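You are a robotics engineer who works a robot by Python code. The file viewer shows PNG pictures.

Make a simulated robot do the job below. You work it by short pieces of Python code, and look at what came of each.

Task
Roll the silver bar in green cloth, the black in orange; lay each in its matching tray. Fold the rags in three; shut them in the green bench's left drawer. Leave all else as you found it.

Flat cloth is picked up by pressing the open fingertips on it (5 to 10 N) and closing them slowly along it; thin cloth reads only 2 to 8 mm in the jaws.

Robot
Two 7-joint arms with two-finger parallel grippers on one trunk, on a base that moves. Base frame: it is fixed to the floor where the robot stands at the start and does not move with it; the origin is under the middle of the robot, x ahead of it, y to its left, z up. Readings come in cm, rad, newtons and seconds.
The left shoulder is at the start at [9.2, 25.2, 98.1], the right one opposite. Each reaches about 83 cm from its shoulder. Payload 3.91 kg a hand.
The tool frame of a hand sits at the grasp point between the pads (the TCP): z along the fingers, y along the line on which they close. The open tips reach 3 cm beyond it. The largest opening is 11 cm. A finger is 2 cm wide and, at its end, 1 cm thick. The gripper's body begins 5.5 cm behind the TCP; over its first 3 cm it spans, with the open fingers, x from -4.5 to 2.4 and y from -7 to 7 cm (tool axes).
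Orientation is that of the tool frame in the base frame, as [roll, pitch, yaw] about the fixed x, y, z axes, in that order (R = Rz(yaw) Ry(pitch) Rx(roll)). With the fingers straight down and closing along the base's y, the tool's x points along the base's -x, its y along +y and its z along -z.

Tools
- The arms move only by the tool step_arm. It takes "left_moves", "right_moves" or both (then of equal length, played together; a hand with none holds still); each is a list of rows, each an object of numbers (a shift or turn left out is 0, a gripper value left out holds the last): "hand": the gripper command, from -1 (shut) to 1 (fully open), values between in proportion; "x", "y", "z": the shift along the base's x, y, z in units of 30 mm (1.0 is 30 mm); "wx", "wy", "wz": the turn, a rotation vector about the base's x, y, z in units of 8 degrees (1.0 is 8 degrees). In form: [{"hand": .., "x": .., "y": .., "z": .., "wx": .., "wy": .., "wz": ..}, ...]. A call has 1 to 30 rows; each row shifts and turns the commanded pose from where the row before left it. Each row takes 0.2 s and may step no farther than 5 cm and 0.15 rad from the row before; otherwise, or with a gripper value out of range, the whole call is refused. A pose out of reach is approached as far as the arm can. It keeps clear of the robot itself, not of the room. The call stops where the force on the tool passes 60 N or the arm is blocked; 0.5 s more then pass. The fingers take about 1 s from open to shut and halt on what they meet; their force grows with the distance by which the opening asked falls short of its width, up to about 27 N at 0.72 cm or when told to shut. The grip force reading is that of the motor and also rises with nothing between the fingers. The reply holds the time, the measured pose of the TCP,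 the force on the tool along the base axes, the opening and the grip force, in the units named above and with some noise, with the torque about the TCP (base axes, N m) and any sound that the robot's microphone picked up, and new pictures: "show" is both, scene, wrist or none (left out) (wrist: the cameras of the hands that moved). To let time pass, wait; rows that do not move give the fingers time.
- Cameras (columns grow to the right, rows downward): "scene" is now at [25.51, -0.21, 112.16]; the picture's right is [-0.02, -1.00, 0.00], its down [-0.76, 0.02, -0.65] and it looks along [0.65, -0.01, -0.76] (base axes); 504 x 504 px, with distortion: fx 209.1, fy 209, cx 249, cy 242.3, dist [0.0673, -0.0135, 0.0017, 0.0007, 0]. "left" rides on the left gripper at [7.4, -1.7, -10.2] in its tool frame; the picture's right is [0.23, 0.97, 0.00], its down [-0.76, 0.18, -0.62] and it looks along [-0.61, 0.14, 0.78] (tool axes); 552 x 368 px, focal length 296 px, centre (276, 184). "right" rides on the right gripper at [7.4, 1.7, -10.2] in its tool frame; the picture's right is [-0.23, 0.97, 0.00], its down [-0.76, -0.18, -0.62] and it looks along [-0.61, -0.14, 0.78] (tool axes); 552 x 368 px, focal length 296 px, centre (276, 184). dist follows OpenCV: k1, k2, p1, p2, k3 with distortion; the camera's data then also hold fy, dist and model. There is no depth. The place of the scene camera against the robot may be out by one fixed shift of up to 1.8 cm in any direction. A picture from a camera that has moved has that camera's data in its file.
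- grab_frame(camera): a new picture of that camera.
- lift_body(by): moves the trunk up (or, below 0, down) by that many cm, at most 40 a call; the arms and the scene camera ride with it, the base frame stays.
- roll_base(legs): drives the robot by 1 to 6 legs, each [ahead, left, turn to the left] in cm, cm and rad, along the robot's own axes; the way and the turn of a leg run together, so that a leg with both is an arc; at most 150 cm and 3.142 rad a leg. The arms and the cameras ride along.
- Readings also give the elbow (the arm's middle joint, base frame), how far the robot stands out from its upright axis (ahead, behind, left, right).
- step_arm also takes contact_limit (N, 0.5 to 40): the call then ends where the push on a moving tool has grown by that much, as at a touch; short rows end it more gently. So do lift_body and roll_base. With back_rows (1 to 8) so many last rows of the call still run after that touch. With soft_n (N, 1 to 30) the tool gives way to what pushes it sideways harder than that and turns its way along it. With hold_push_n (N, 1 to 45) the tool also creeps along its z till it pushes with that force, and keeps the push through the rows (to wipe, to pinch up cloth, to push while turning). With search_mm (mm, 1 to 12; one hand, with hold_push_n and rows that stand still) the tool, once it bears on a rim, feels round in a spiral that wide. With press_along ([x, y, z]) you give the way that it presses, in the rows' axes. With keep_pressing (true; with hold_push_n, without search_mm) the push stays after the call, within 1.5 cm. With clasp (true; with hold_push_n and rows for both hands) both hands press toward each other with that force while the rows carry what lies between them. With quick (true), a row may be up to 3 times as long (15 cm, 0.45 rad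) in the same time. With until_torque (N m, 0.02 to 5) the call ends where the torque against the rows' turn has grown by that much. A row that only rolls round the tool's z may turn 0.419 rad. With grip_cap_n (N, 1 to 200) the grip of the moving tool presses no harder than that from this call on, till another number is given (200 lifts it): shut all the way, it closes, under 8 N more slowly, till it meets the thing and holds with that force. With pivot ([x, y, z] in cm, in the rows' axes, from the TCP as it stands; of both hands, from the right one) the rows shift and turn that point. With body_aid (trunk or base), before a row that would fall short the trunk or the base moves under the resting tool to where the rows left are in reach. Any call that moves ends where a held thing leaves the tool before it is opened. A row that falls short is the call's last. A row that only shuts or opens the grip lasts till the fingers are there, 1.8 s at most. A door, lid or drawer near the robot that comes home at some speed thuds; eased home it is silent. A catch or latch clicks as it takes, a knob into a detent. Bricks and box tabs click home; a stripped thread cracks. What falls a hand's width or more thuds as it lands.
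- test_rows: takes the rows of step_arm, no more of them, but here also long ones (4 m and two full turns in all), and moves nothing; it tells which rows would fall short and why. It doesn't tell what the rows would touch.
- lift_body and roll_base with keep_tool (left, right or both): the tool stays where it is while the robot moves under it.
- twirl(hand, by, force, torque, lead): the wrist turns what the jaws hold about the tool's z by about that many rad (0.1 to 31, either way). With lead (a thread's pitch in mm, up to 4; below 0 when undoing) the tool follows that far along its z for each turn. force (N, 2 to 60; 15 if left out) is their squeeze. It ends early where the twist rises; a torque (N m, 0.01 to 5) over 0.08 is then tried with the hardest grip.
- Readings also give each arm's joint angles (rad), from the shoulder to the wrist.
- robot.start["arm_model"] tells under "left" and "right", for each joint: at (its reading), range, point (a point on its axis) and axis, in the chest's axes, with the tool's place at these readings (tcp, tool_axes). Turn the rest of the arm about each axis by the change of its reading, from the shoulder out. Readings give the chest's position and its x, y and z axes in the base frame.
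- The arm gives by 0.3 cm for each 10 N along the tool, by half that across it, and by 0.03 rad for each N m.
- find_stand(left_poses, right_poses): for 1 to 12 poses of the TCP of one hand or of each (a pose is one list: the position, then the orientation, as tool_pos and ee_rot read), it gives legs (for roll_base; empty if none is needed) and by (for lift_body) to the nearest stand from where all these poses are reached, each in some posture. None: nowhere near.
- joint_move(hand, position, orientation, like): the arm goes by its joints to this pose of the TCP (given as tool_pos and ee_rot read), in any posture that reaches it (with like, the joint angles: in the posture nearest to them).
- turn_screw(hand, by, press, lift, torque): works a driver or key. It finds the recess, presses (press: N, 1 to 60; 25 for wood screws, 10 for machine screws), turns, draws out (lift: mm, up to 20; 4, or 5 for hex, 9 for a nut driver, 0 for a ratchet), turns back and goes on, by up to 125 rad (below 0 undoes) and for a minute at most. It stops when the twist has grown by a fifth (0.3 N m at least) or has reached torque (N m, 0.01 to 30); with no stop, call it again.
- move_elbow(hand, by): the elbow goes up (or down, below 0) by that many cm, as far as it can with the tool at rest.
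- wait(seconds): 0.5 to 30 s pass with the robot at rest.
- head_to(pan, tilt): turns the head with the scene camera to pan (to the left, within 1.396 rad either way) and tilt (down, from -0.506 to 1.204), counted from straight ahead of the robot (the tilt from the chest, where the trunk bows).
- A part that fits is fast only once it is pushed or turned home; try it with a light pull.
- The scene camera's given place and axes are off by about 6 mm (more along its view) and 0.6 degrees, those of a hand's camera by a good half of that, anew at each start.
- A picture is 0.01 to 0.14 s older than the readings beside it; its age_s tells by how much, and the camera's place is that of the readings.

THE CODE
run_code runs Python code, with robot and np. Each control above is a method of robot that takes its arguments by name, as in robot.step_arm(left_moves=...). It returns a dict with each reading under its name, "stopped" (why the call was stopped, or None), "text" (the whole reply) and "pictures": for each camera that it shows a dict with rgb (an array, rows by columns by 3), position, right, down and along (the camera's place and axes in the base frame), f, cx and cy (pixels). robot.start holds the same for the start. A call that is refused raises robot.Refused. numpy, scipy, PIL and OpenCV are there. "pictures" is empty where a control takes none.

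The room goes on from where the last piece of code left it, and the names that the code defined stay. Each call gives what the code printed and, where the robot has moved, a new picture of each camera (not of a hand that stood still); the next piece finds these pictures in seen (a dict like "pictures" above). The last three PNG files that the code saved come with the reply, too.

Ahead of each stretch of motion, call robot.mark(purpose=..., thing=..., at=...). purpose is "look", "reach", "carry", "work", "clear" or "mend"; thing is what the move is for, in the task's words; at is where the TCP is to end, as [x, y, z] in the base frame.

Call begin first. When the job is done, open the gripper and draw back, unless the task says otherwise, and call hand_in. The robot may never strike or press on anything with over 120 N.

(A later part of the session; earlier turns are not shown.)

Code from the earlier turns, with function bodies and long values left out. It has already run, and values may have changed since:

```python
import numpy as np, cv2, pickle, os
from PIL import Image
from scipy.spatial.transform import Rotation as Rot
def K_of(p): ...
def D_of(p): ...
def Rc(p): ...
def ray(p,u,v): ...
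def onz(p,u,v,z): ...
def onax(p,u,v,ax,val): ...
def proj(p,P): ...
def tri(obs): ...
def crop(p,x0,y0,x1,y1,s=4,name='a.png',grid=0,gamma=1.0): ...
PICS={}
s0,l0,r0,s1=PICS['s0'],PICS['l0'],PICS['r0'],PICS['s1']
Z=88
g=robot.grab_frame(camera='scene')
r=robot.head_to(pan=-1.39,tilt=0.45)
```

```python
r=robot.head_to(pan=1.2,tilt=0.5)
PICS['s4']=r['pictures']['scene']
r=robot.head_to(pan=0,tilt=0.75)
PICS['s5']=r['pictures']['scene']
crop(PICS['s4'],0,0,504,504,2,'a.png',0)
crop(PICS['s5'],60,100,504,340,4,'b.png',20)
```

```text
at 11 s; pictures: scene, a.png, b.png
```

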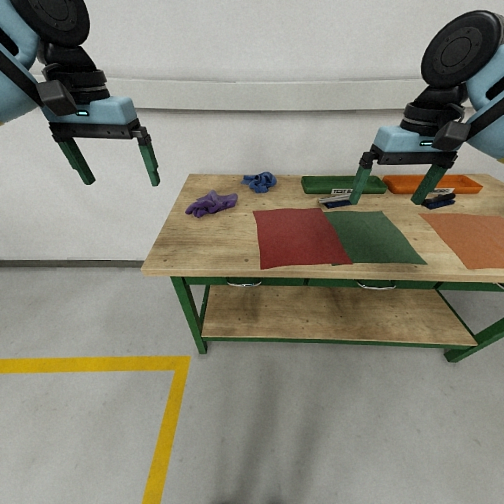

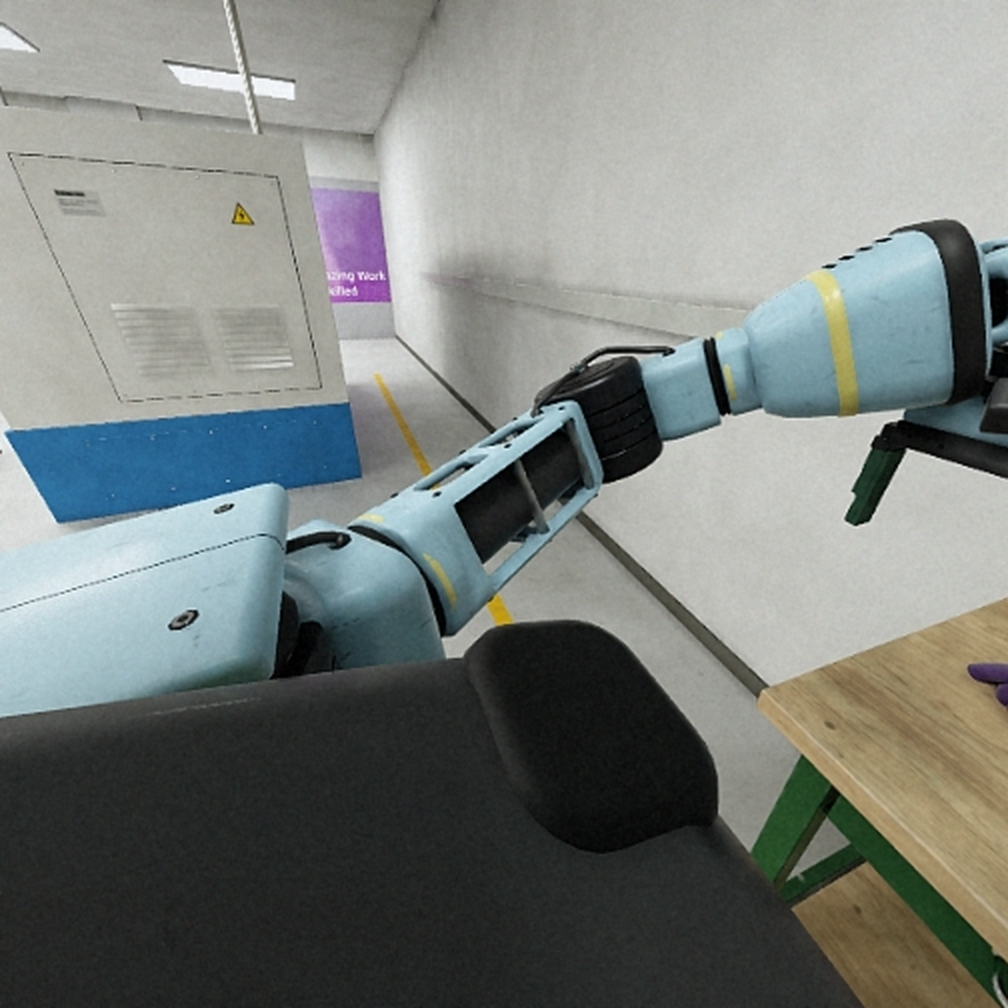

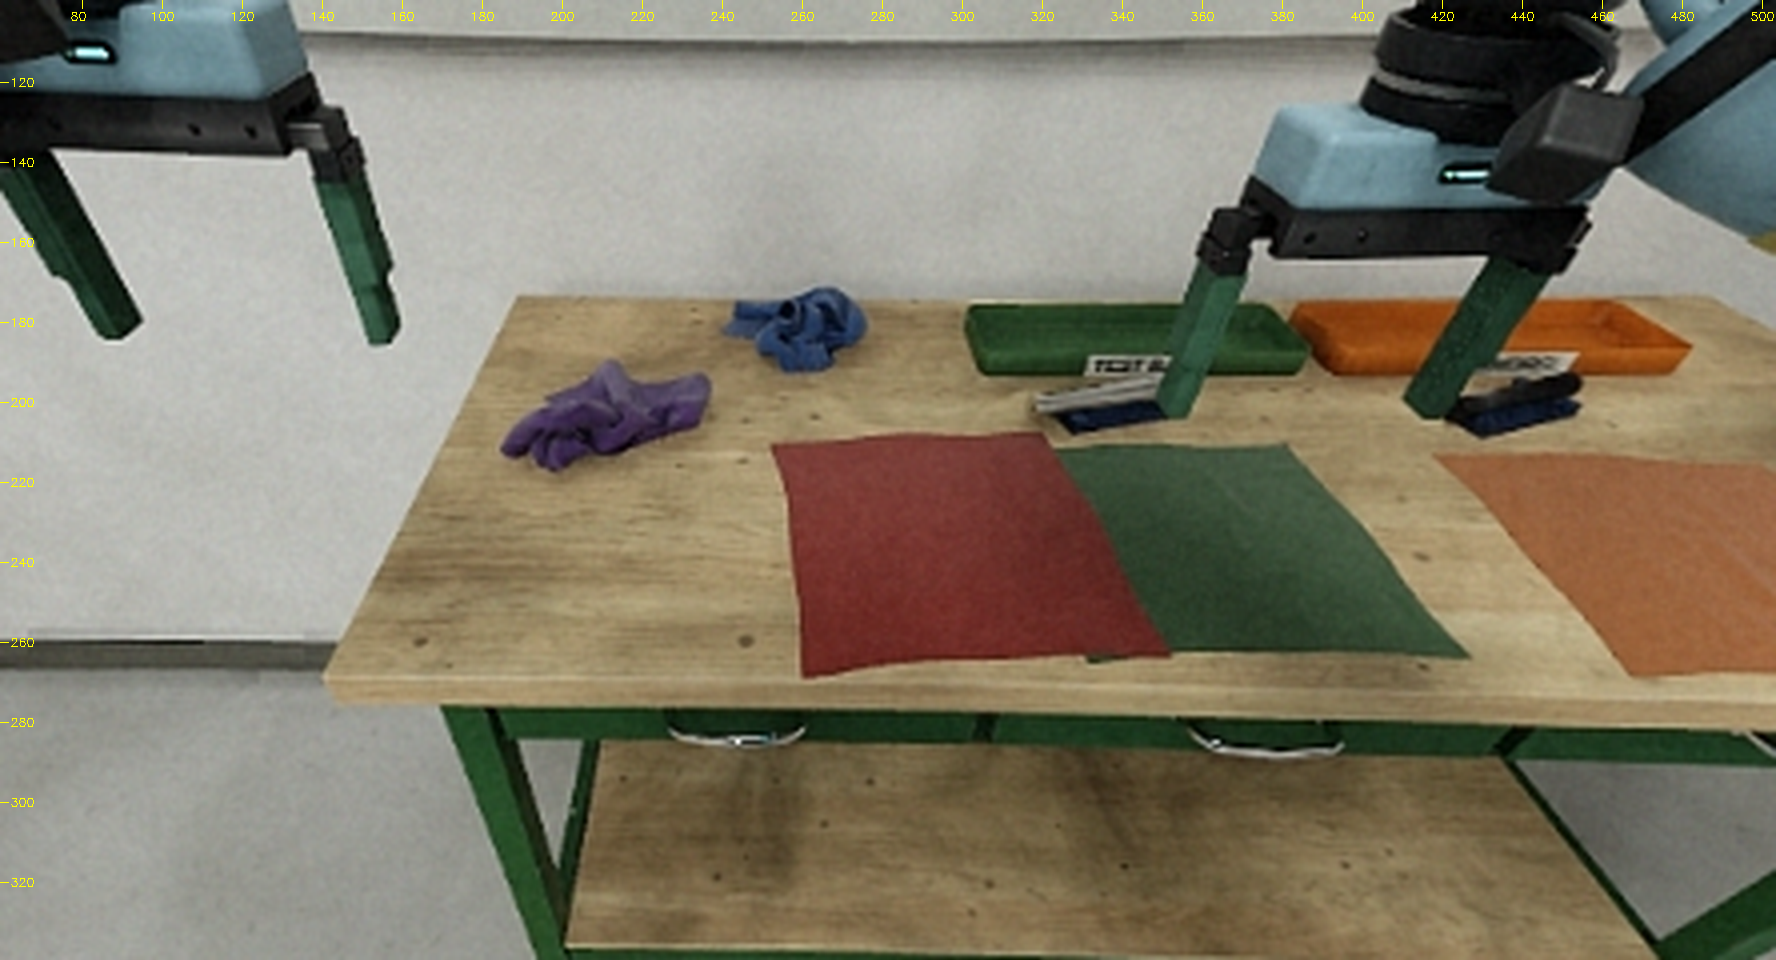

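```python
import time
def ortho(p,x0,x1,y0,y1,z,s=10,name='a.png',grid=5,gamma=1.0,ret=False,marks=None):
    # top view: up = +x, left = +y
    H=int((x1-x0)*s);W=int((y1-y0)*s)
    X=x1-(np.arange(H)+.5)/s;Y=y1-(np.arange(W)+.5)/s
    XX,YY=np.meshgrid(X,Y,indexing='ij')
    uv=proj(p,np.stack([XX.ravel(),YY.ravel(),np.full(XX.size,z)],1)).astype(np.float32)
    im=cv2.remap(p['rgb'],uv[:,0].reshape(H,W),uv[:,1].reshape(H,W),cv2.INTER_CUBIC)
    if gamma!=1: im=(255*(im/255.)**gamma).astype(np.uint8)
    raw=im.copy()
    if grid:
        for x in np.arange(np.ceil(x0/grid)*grid,x1,grid):
            r_=int((x1-x)*s); cv2.putText(im,'%g'%x,(2,r_+4),0,.45,(255,255,0),1)
            for y in np.arange(np.ceil(y0/grid)*grid,y1,grid):
                c_=int((y1-y)*s); cv2.drawMarker(im,(c_,r_),(255,255,0),cv2.MARKER_CROSS,5,1)
        for y in np.arange(np.ceil(y0/grid)*grid,y1,grid):
            c_=int((y1-y)*s); cv2.putText(im,'%g'%y,(c_-12,14),0,.45,(255,255,0),1)
    for m in (marks or []):
        cv2.drawMarker(im,(int((y1-m[1])*s),int((x1-m[0])*s)),(0,255,255),cv2.MARKER_TILTED_CROSS,10,1)
    if name: Image.fromarray(im).save(name)
    if ret: return raw if ret=='raw' else im
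ortho(PICS['s5'],50,130,-110,40,88,10,'a.png',10)
for z in (8,16,20): print(onz(s0,190,483,z),onz(s0,305,480,z))
D=[np.pi,0,np.pi]
print(robot.find_stand(left_poses=[[62,-30,91]+D,[90,-30,91]+D,[75,10,91]+D],right_poses=[[62,-52,91]+D,[90,-52,91]+D,[96,-40,93]+D,[110,-42,95]+D]))
```

```text
[13.38 19.01  8.  ] [ 13.18 -17.92   8.  ]
[14.31 17.53 16.  ] [ 14.13 -16.56  16.  ]
[14.77 16.79 20.  ] [ 14.6  -15.88  20.  ]
{'stopped': None, 'text': 'legs: None\nby: None', 'legs': None, 'by': None, 'pictures': {}}
at 11 s; pictures: scene, a.png
```

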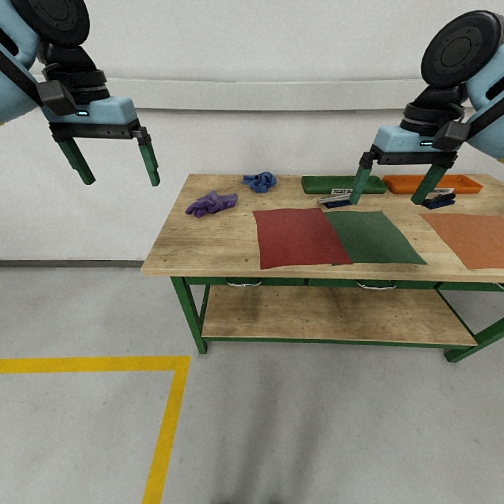

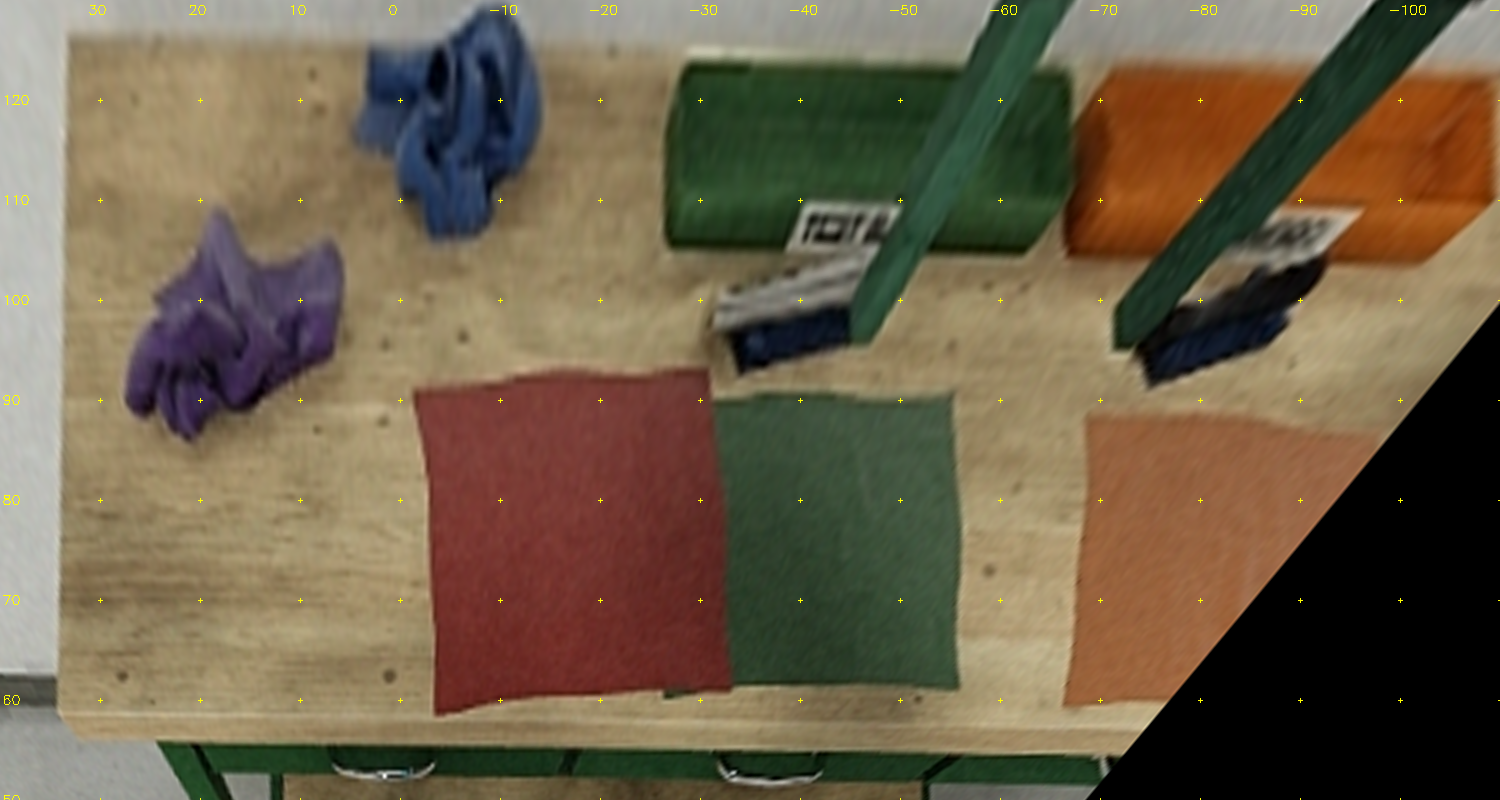

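```python
from scipy.optimize import least_squares
AM=robot.start['arm_model']
def fk_chest(h,q,allp=False):
    m=AM[h];R=np.eye(3);t=np.zeros(3);pts=[]
    for i in range(7):
        a=np.array(m['axis'][i]);a=a/np.linalg.norm(a);p=np.array(m['point'][i])
        pts.append(R@p+t)
        Ri=Rot.from_rotvec(a*(q[i]-m['at'][i])).as_matrix()
        t=R@(p-Ri@p)+t;R=R@Ri
    T=np.array(m['tool_axes']).T
    P=R@np.array(m['tcp'])+t
    return (P,R@T,pts) if allp else (P,R@T)
def chest_of(r): return np.array(r['chest position']),np.array(r['chest axes']).T
def fk(h,q,ch):
    P,R=fk_chest(h,q);return ch[0]+ch[1]@P,ch[1]@R
for h in('left','right'):
    P,R=fk(h,r[h+'_joint angles'],chest_of(r));print(P,Rot.from_matrix(R).as_euler('xyz'),r[h+'_tool_pos'],r[h+'_ee_rot'])
def ik(h,P,R,ch,q0=None,tries=4):
    lo,hi=np.array(AM[h]['range']).T;best=None
    rs=np.random.RandomState(0)
    for k in range(tries):
        q=np.array(q0 if q0 is not None else AM[h]['at'],float)
        if k: q=q+rs.randn(7)*0.6
        q=np.clip(q,lo+.03,hi-.03);qs=q.copy()
        def f(q):
            p,Rr=fk(h,q,ch);return np.r_[p-P,30*Rot.from_matrix(Rr@R.T).as_rotvec(),0.02*(q-qs)]
        s=least_squares(f,q,bounds=(lo+.02,hi-.02),max_nfev=60)
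        e=np.linalg.norm(s.fun[:6])
        if best is None or e<best[0]:best=(e,s.x)
        if e<.1:break
    return best
RD=Rot.from_euler('xyz',[np.pi,0,np.pi]).as_matrix()
def ORI(yaw=0,tx=0,ty=0):
    # fingers down; yaw (deg) about z first; then lean: tx>0 tips point to +x, ty>0 tips point to +y
    return (Rot.from_rotvec([0,-np.radians(tx),0])*Rot.from_rotvec([np.radians(ty),0,0])*Rot.from_rotvec([0,0,np.radians(yaw)])).as_matrix()@RD
def chest_at(bx,by,z,hd=0):
    a=(z-99.3)/23.82;pit=0.642+(0.267-0.642)*a;x=7.8+(1.47-7.8)*a
    Rz=Rot.from_rotvec([0,0,hd]).as_matrix()
    return np.array([bx,by,0])+Rz@np.array([x,0,z]),Rz@Rot.from_rotvec([0,pit,0]).as_matrix()
t=time.time()
for z in (110,117,123):
  for tx in (0,25):
    ch=chest_at(0,0,z)
    print(z,tx,[ (x,round(ik('right',np.array([x,-8,91.]),ORI(0,tx),ch,tries=2)[0],1)) for x in (20,25,30,40,55,60,65,70,75,80)])
print(time.time()-t)
```

```text
[ 53.52  24.04 121.7 ] [ 3.14 -0.    3.14] [53.51, 24.0, 121.74] [3.137, -0.002, 3.136]
[ 53.33 -26.7  117.52] [-3.14 -0.    3.14] [53.3, -26.71, 117.53] [-3.138, -0.005, 3.138]
110 0 [(20, np.float64(3.8)), (25, np.float64(0.9)), (30, np.float64(0.0)), (40, np.float64(0.0)), (55, np.float64(0.0)), (60, np.float64(0.0)), (65, np.float64(0.0)), (70, np.float64(1.1)), (75, np.float64(5.2)), (80, np.float64(9.3))]
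110 25 [(20, np.float64(6.9)), (25, np.float64(5.2)), (30, np.float64(2.7)), (40, np.float64(0.0)), (55, np.float64(0.0)), (60, np.float64(0.0)), (65, np.float64(0.0)), (70, np.float64(0.0)), (75, np.float64(0.0)), (80, np.float64(2.8))]
117 0 [(20, np.float64(2.1)), (25, np.float64(0.0)), (30, np.float64(0.0)), (40, np.float64(0.0)), (55, np.float64(0.0)), (60, np.float64(0.0)), (65, np.float64(0.0)), (70, np.float64(2.8)), (75, np.float64(6.9)), (80, np.float64(11.0))]
117 25 [(20, np.float64(5.2)), (25, np.float64(3.3)), (30, np.float64(0.6)), (40, np.float64(0.0)), (55, np.float64(0.0)), (60, np.float64(0.0)), (65, np.float64(0.0)), (70, np.float64(0.0)), (75, np.float64(0.5)), (80, np.float64(4.7))]
123 0 [(20, np.float64(0.0)), (25, np.float64(0.0)), (30, np.float64(0.0)), (40, np.float64(0.0)), (55, np.float64(0.0)), (60, np.float64(0.0)), (65, np.float64(0.7)), (70, np.float64(4.8)), (75, np.float64(8.8)), (80, np.float64(13.0))]
123 25 [(20, np.float64(2.1)), (25, np.float64(0.1)), (30, np.float64(0.0)), (40, np.float64(0.0)), (55, np.float64(0.0)), (60, np.float64(0.0)), (65, np.float64(0.0)), (70, np.float64(0.0)), (75, np.float64(2.7)), (80, np.float64(7.0))]
5.148035764694214
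at 11 s; pictures: none, as the robot has not moved
```

```python
robot.mark(purpose="look",thing="green cloth",at=[53.4,-26.7,117.4])
r=robot.head_to(pan=0,tilt=1.12)
p=PICS['s6']=r['pictures']['scene'];print(p['position'],p['along'])
for z in (0,20,60,86,110): print(z,onz(p,250,500,z))
```

```text
[ 12.81   0.   136.39] [ 0.44  0.   -0.9 ]
0 [-45.64  -0.4    0.  ]
20 [-37.07  -0.34  20.  ]
60 [-19.93  -0.22  60.  ]
86 [-8.78 -0.15 86.  ]
110 [  1.5   -0.08 110.  ]
at 12 s; pictures: scene
```

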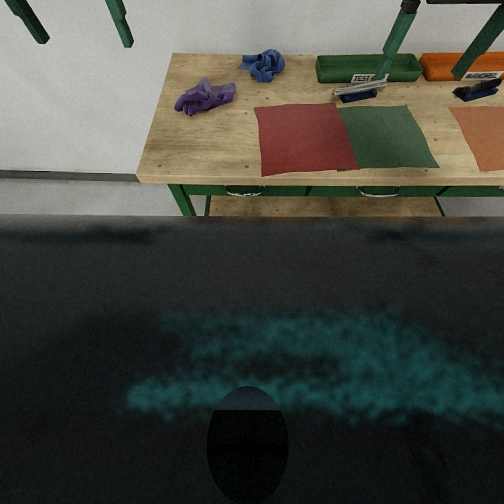

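```python
print(PICS['s5']['position'],PICS['s5']['along'])
r=robot.head_to(pan=0,tilt=0.8)
p=r['pictures']['scene'];print(p['position'],p['along'])
for z in (0,20,60,86,110): print(z,onz(p,250,500,z))
robot.mark(purpose="reach",thing="red rag and green cloth",at=[85,-67,117.5])
r=robot.roll_base(legs=[[32,-40,0.004]],contact_limit=10) if False else robot.roll_base(legs=[[32,-40,0.004]])
print(r['text'])
p=PICS['s7']=r['pictures']['scene']
ortho(p,50,130,-110,40,88,10,'a.png',10)
```

```text
[ 15.63   0.01 139.6 ] [ 0.73  0.   -0.68]
[ 15.34   0.01 139.14] [ 0.7   0.   -0.72]
0 [ 3.79 -0.33  0.  ]
20 [ 5.45 -0.28 20.  ]
60 [ 8.77 -0.18 60.  ]
86 [10.93 -0.12 86.  ]
110 [ 12.92  -0.06 110.  ]
time_s: 17.6
left_tool_pos: [85.7, -14.58, 121.75]
left_ee_rot: [3.136, 0.0, -3.133]
left_wrist_force: [-0.3, 0.1, -0.1]
left_torque: [-0.01, -0.04, -0.01]
left_finger_gap: 10.99
left_gripper_force: 0.1
left_joint angles: [1.977, 0.595, -1.227, 1.356, 1.597, -2.012, 0.782]
left_elbow: [63.81, 2.61, 127.71]
right_tool_pos: [86.18, -65.29, 117.55]
right_ee_rot: [-3.138, -0.005, -3.131]
right_wrist_force: [0.1, 0.2, -0.4]
right_torque: [-0.02, 0.02, 0.0]
right_finger_gap: 10.99
right_gripper_force: 0.1
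right_joint angles: [1.836, 0.665, -1.133, 1.433, 1.508, -2.009, 0.757]
right_elbow: [64.1, -82.52, 123.8]
trunk travel left (down, up): [-48.0, 3.5]
robot x, y, heading: [32.95, -38.98, 0.014]
stands out: [59.0, 28.0, 49.0, 51.0]
chest position: [33.69, -39.29, 123.15]
chest axes: [[0.9646, 0.0132, -0.2635], [-0.0138, 0.9999, -0.0003], [0.2635, 0.0039, 0.9647]]
head pan, tilt: [0.002, 0.798]
at 18 s; pictures: scene, right, left, a.png
```

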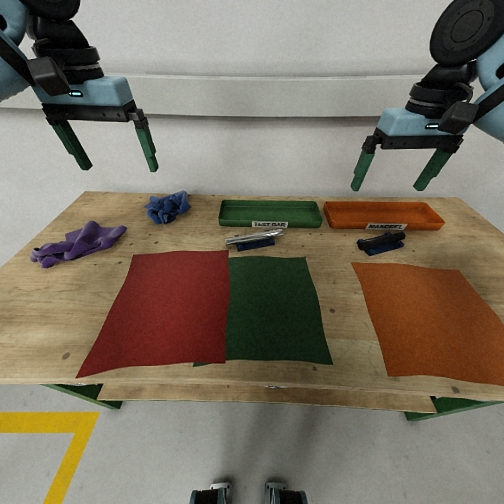

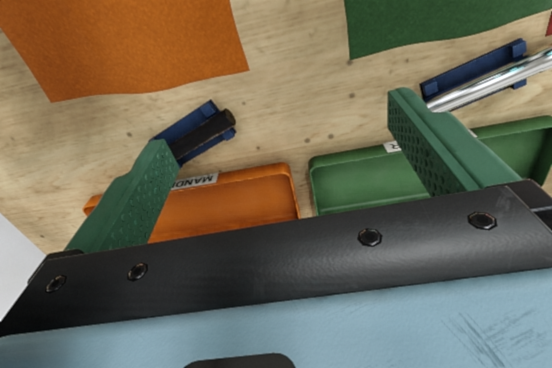

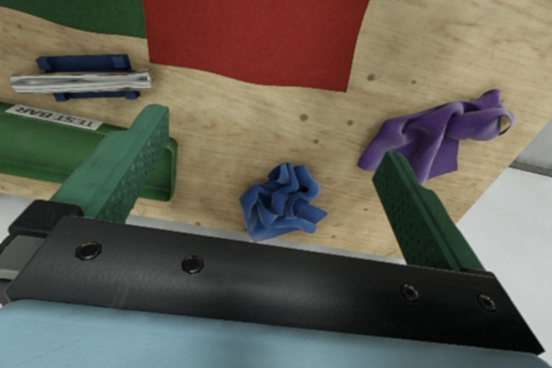

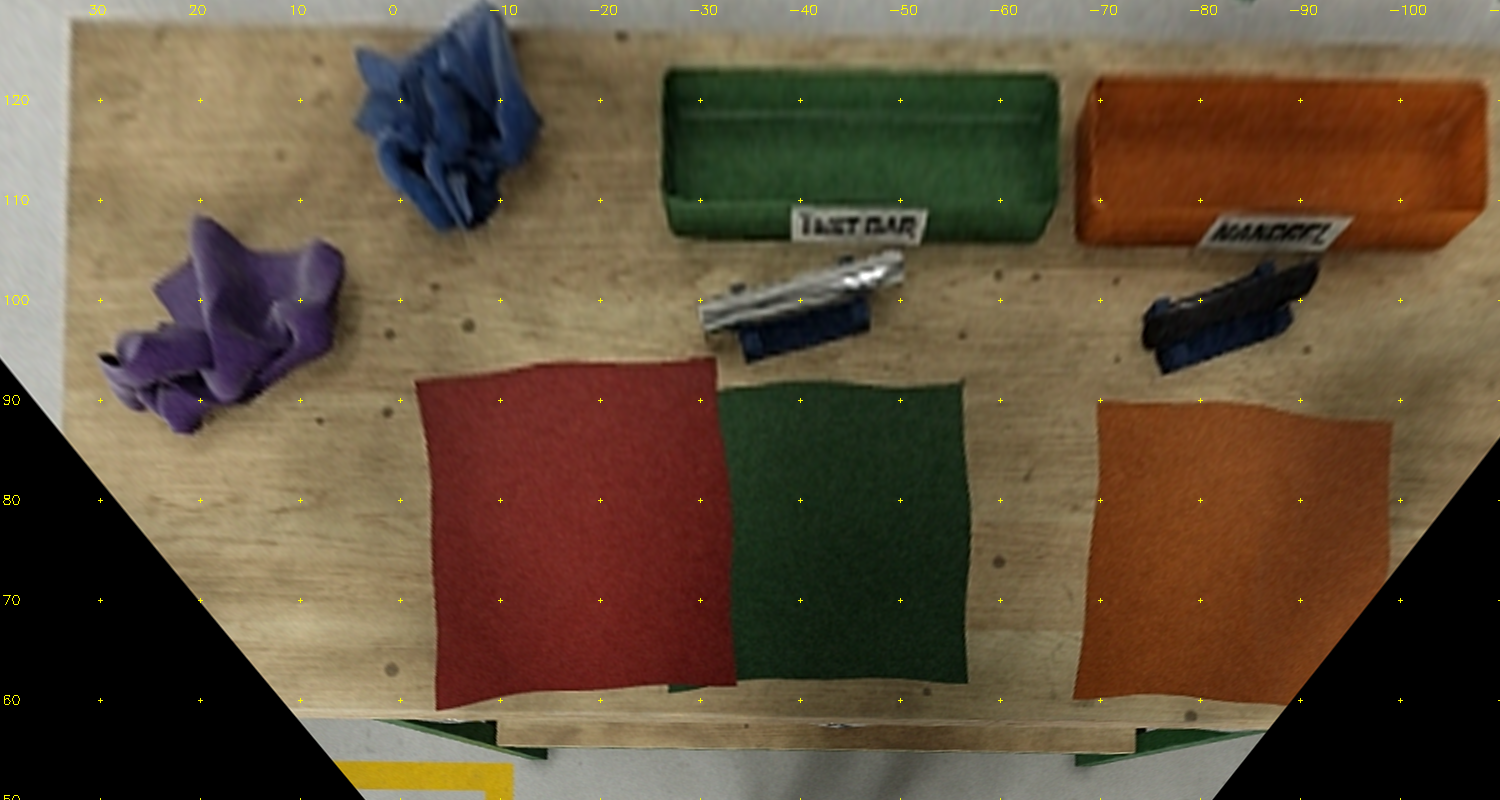

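```python
PICS['l2']=seen['left'];PICS['r2']=seen['right'];s7=PICS['s7']
crop(PICS['l2'],220,70,530,260,5,'a.png',20)
crop(PICS['l2'],0,30,200,210,7,'b.png',10)
crop(s7,205,190,455,270,7,'c.png',10)
```

```text
at 18 s; pictures: a.png, b.png, c.png
```

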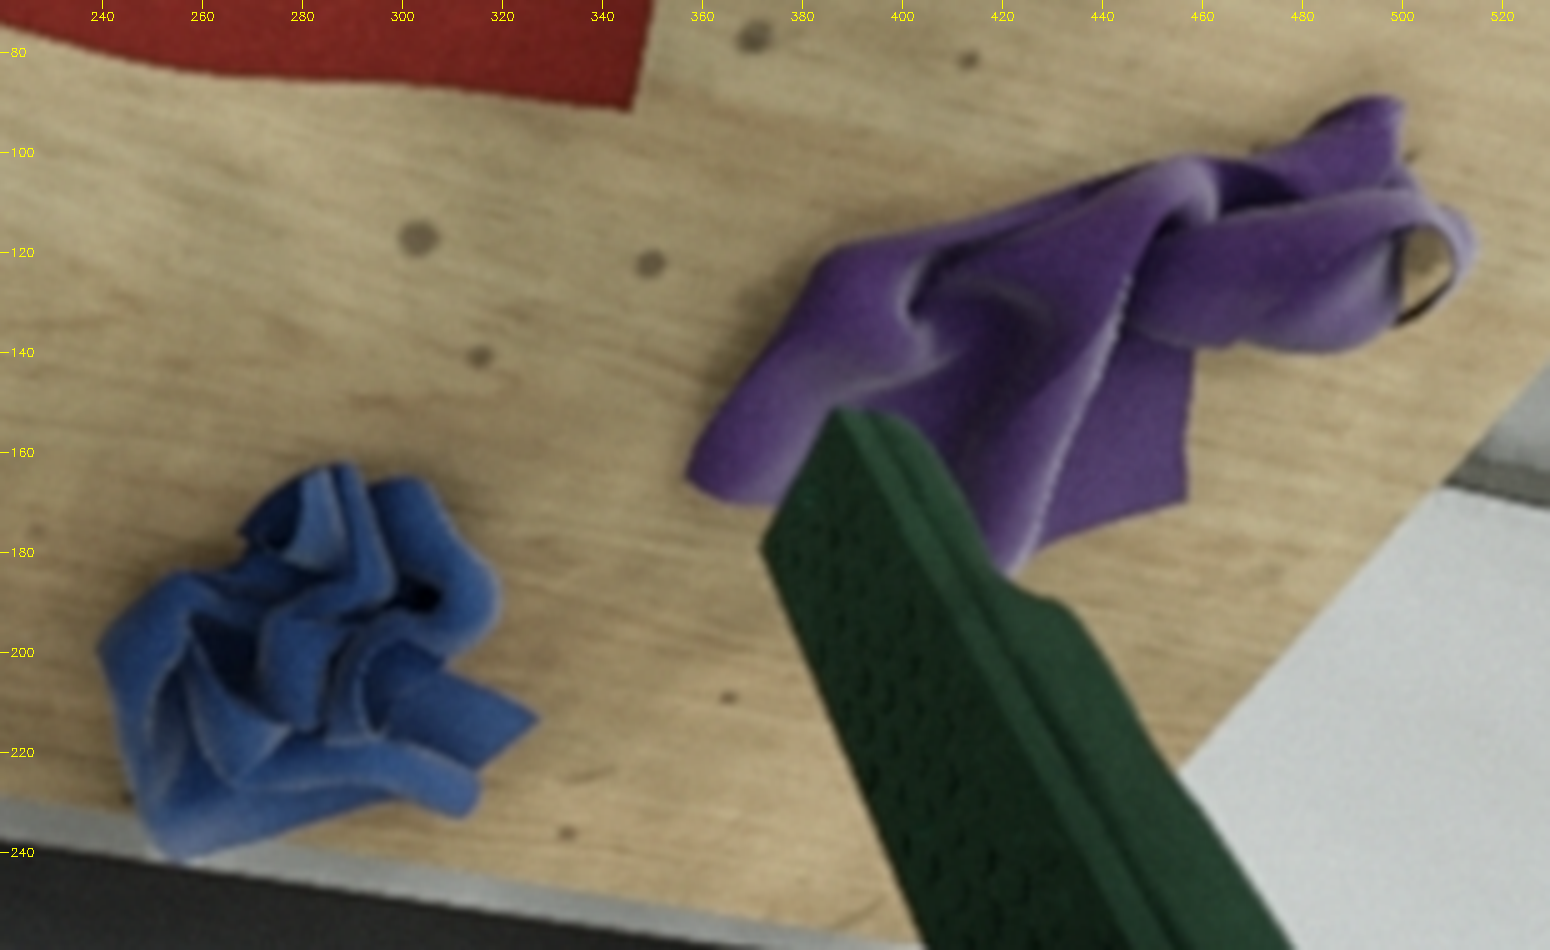

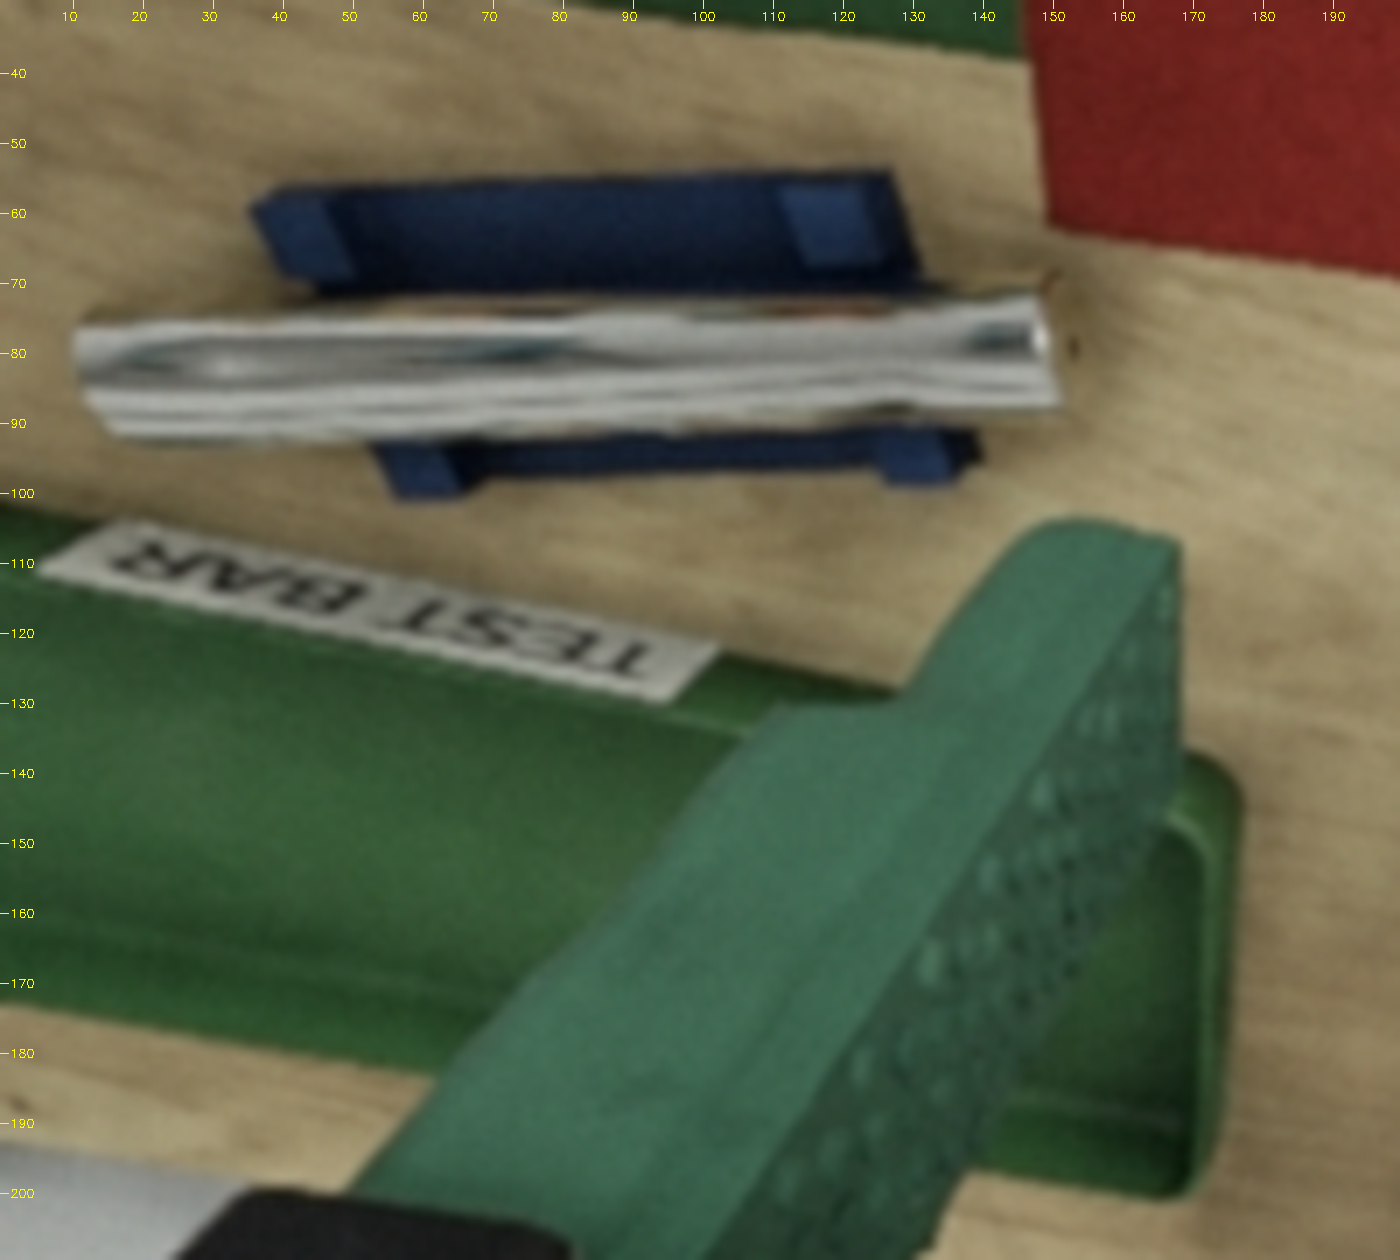

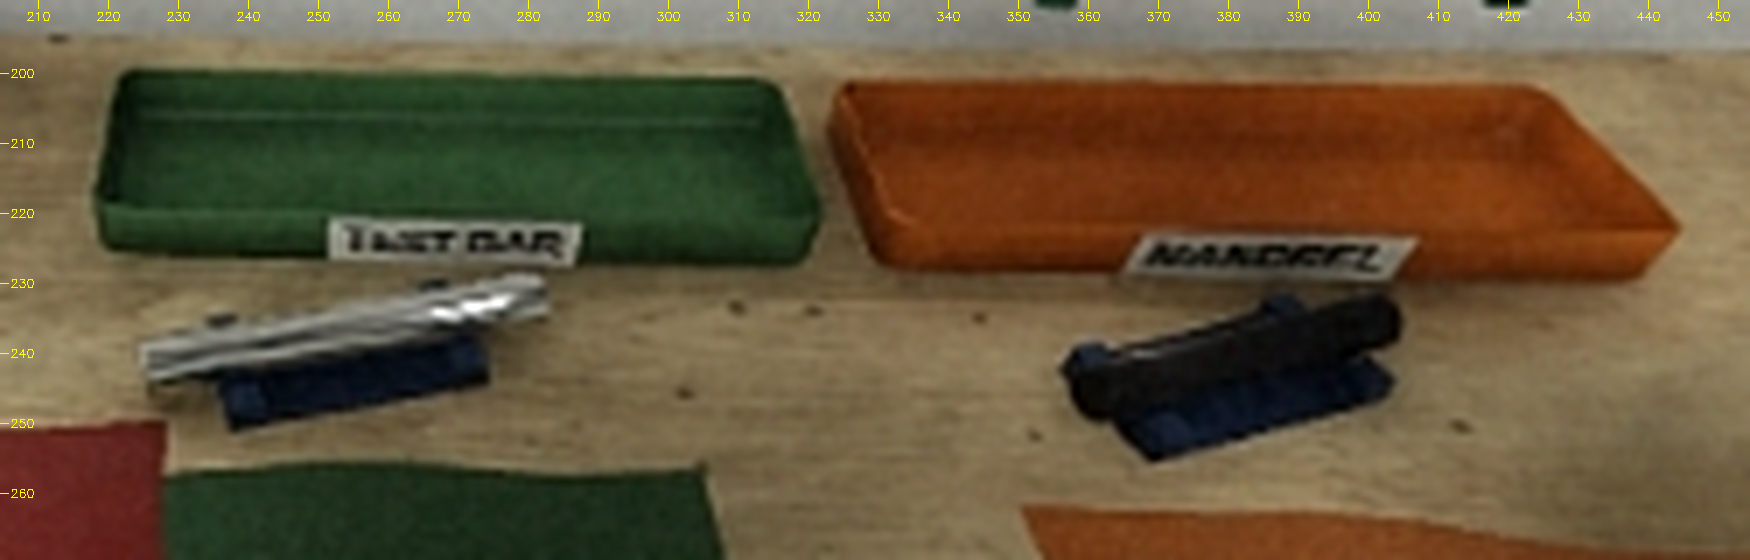

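```python
crop(PICS['r2'],400,20,552,140,8,'a.png',10)
crop(PICS['r2'],130,80,320,220,7,'b.png',10)
```

```text
at 18 s; pictures: a.png, b.png
```

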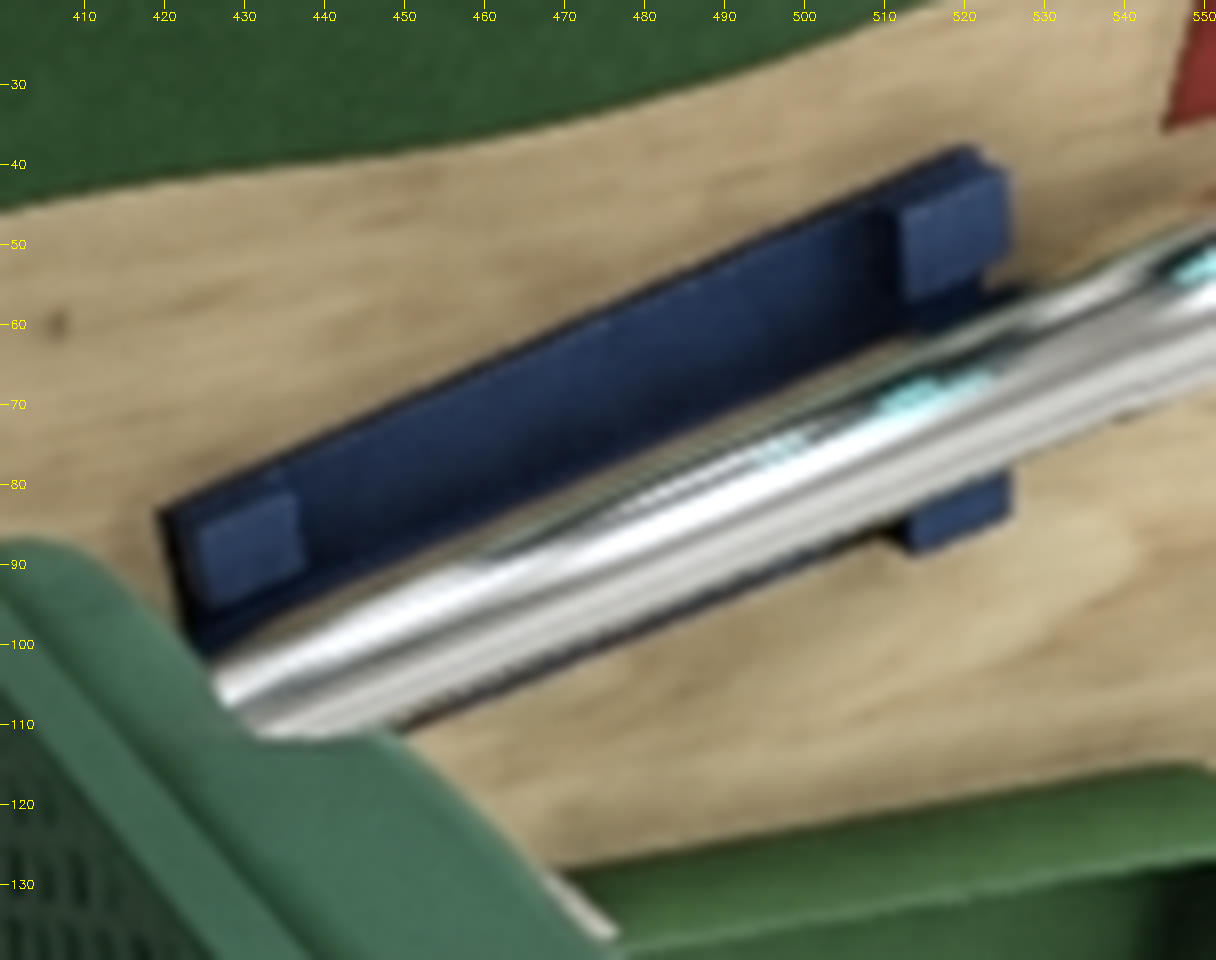

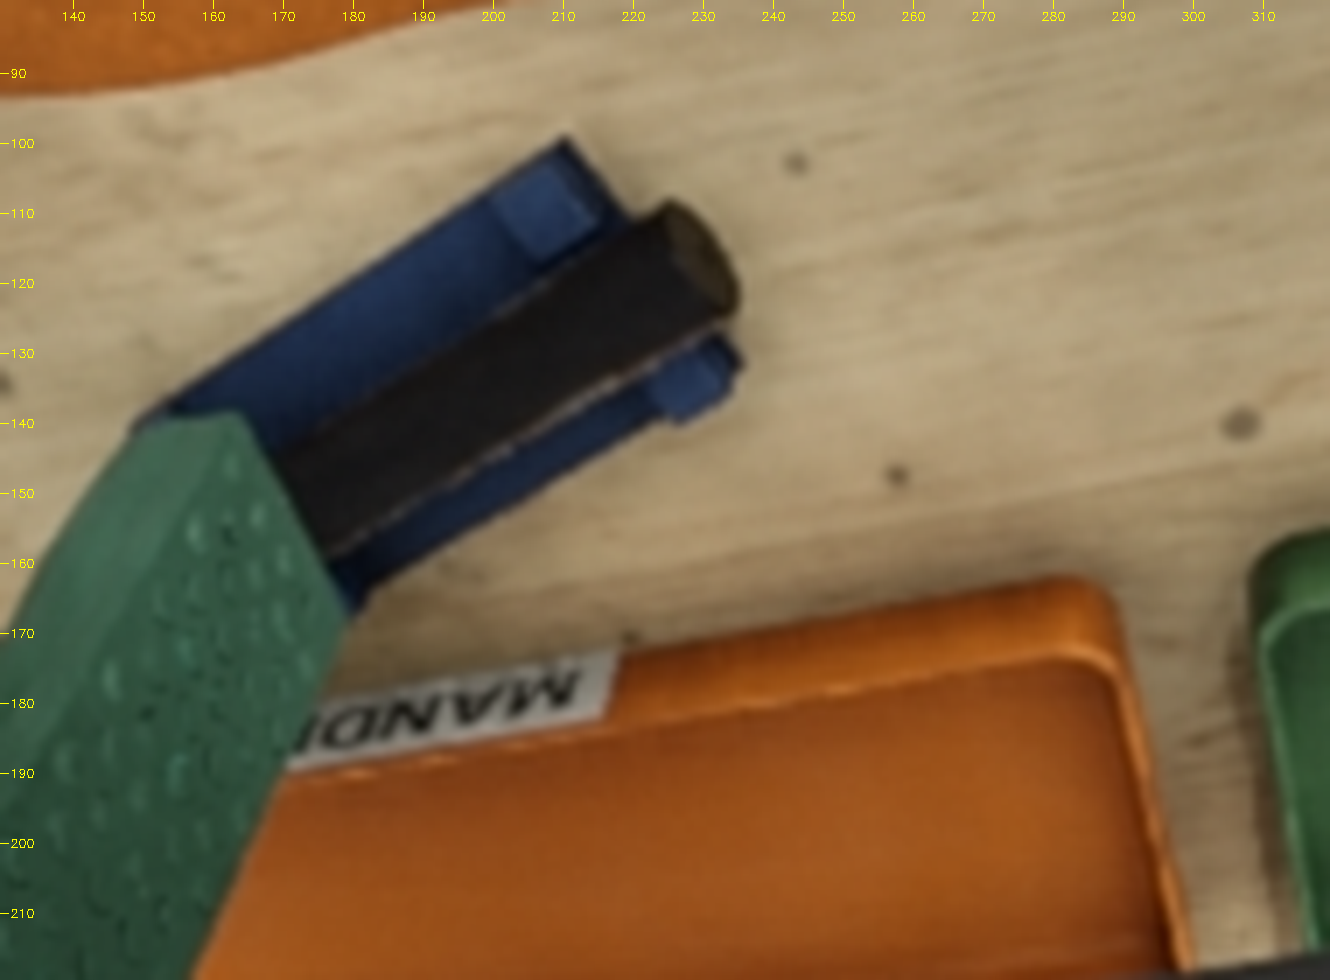

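```python
l2,r2=PICS['l2'],PICS['r2']
print('red br',tri([(s7,228.2,249.7),(l2,149.2,62.2),(r2,545,36)]))
print('red br hands',tri([(l2,149.2,62.2),(r2,545,36)]))
print('knot1',tri([(s7,352.5,251.8),(r2,243.2,102.8)]))
print('knot2',tri([(s7,344.5,235),(r2,257.7,147.4)]))
print('knot3',tri([(s7,321,234),(r2,306.8,140.3)]))
print('knot4',tri([(s7,302.5,245.7),(r2,406.8,60.2)]))
print('post fl',tri([(s7,240.5,246),(l2,118.5,62),(r2,519,49)]))
print('post fl',tri([(l2,118.5,62),(r2,519,49)]))
print('post fr',tri([(l2,43,64),(r2,430.5,88)]))
print('post bl',tri([(l2,130.5,94.5),(r2,519.5,83)]))
print('bar left end',tri([(s7,225,242),(l2,152.5,79)]))
print('bar right end',tri([(s7,281.5,232.5),(l2,13,83)]))
print('black left end',tri([(s7,360,245),(r2,229.5,116.5)]))
for z in (88,88.5):
  print(z,onz(l2,149.2,62.2,z),onz(r2,545,36,z),onz(s7,228.2,249.7,z))
```

```text
red br (array([ 95.34, -31.46,  86.11]), [array([0.4, 1.4]), array([-0.5, -1.6]), array([2.6, 4.7])])
red br hands (array([ 95.29, -31.5 ,  85.64]), [array([ 0.3, -2.9]), array([-0.1,  3.5])])
knot1 (array([ 94.39, -72.02,  87.61]), [array([-0.1, -0.1]), array([-0.2, -0.1])])
knot2 (array([101.86, -71.73,  87.94]), [array([0.2, 0.1]), array([0.4, 0.3])])
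knot3 (array([102.54, -63.99,  87.56]), [array([0.4, 0.3]), array([0.9, 0.7])])
knot4 (array([ 89.6 , -53.2 ,  96.17]), [array([-1.8, -2.4]), array([-5.9, -5.7])])
post fl (array([ 95.77, -35.43,  87.55]), [array([-0.3,  1.4]), array([-1.7, -2.1]), array([1.4, 5.2])])
post fl (array([ 95.73, -35.34,  87.09]), [array([ 0.2, -3.2]), array([-0. ,  3.7])])
post fr (array([ 98.59, -45.97,  87.13]), [array([ 0.2, -3.1]), array([0.3, 3.2])])
post bl (array([100.5 , -33.97,  86.99]), [array([ 0.3, -2.5]), array([0.1, 2.9])])
bar left end (array([ 96.98, -30.22,  88.71]), [array([-0.2,  0.2]), array([-0.6,  0.5])])
bar right end (array([102.18, -49.82,  88.73]), [array([ 0.1, -0.3]), array([ 0.6, -0.4])])
black left end (array([ 95.01, -73.8 ,  90.1 ]), [array([0.4, 0.2]), array([0.7, 0.4])])
88 [ 94.84 -30.78  88.  ] [ 93.94 -33.4   88.  ] [ 94.25 -31.55  88.  ]
88.5 [ 94.65 -30.61  88.5 ] [ 93.75 -33.78  88.5 ] [ 93.8  -31.63  88.5 ]
at 18 s; pictures: none, as the robot has not moved
```

```python
ims=[ortho(PICS[k],55,130,-110,36,87.7,10,None,0,ret='raw') for k in ('l2','r2')]
Image.fromarray(np.vstack(ims)).save('a.png')
crop(s7,40,100,180,190,8,'b.png',10)
crop(s7,340,120,480,210,8,'c.png',10)
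```

```text
at 18 s; pictures: a.png, b.png, c.png
```

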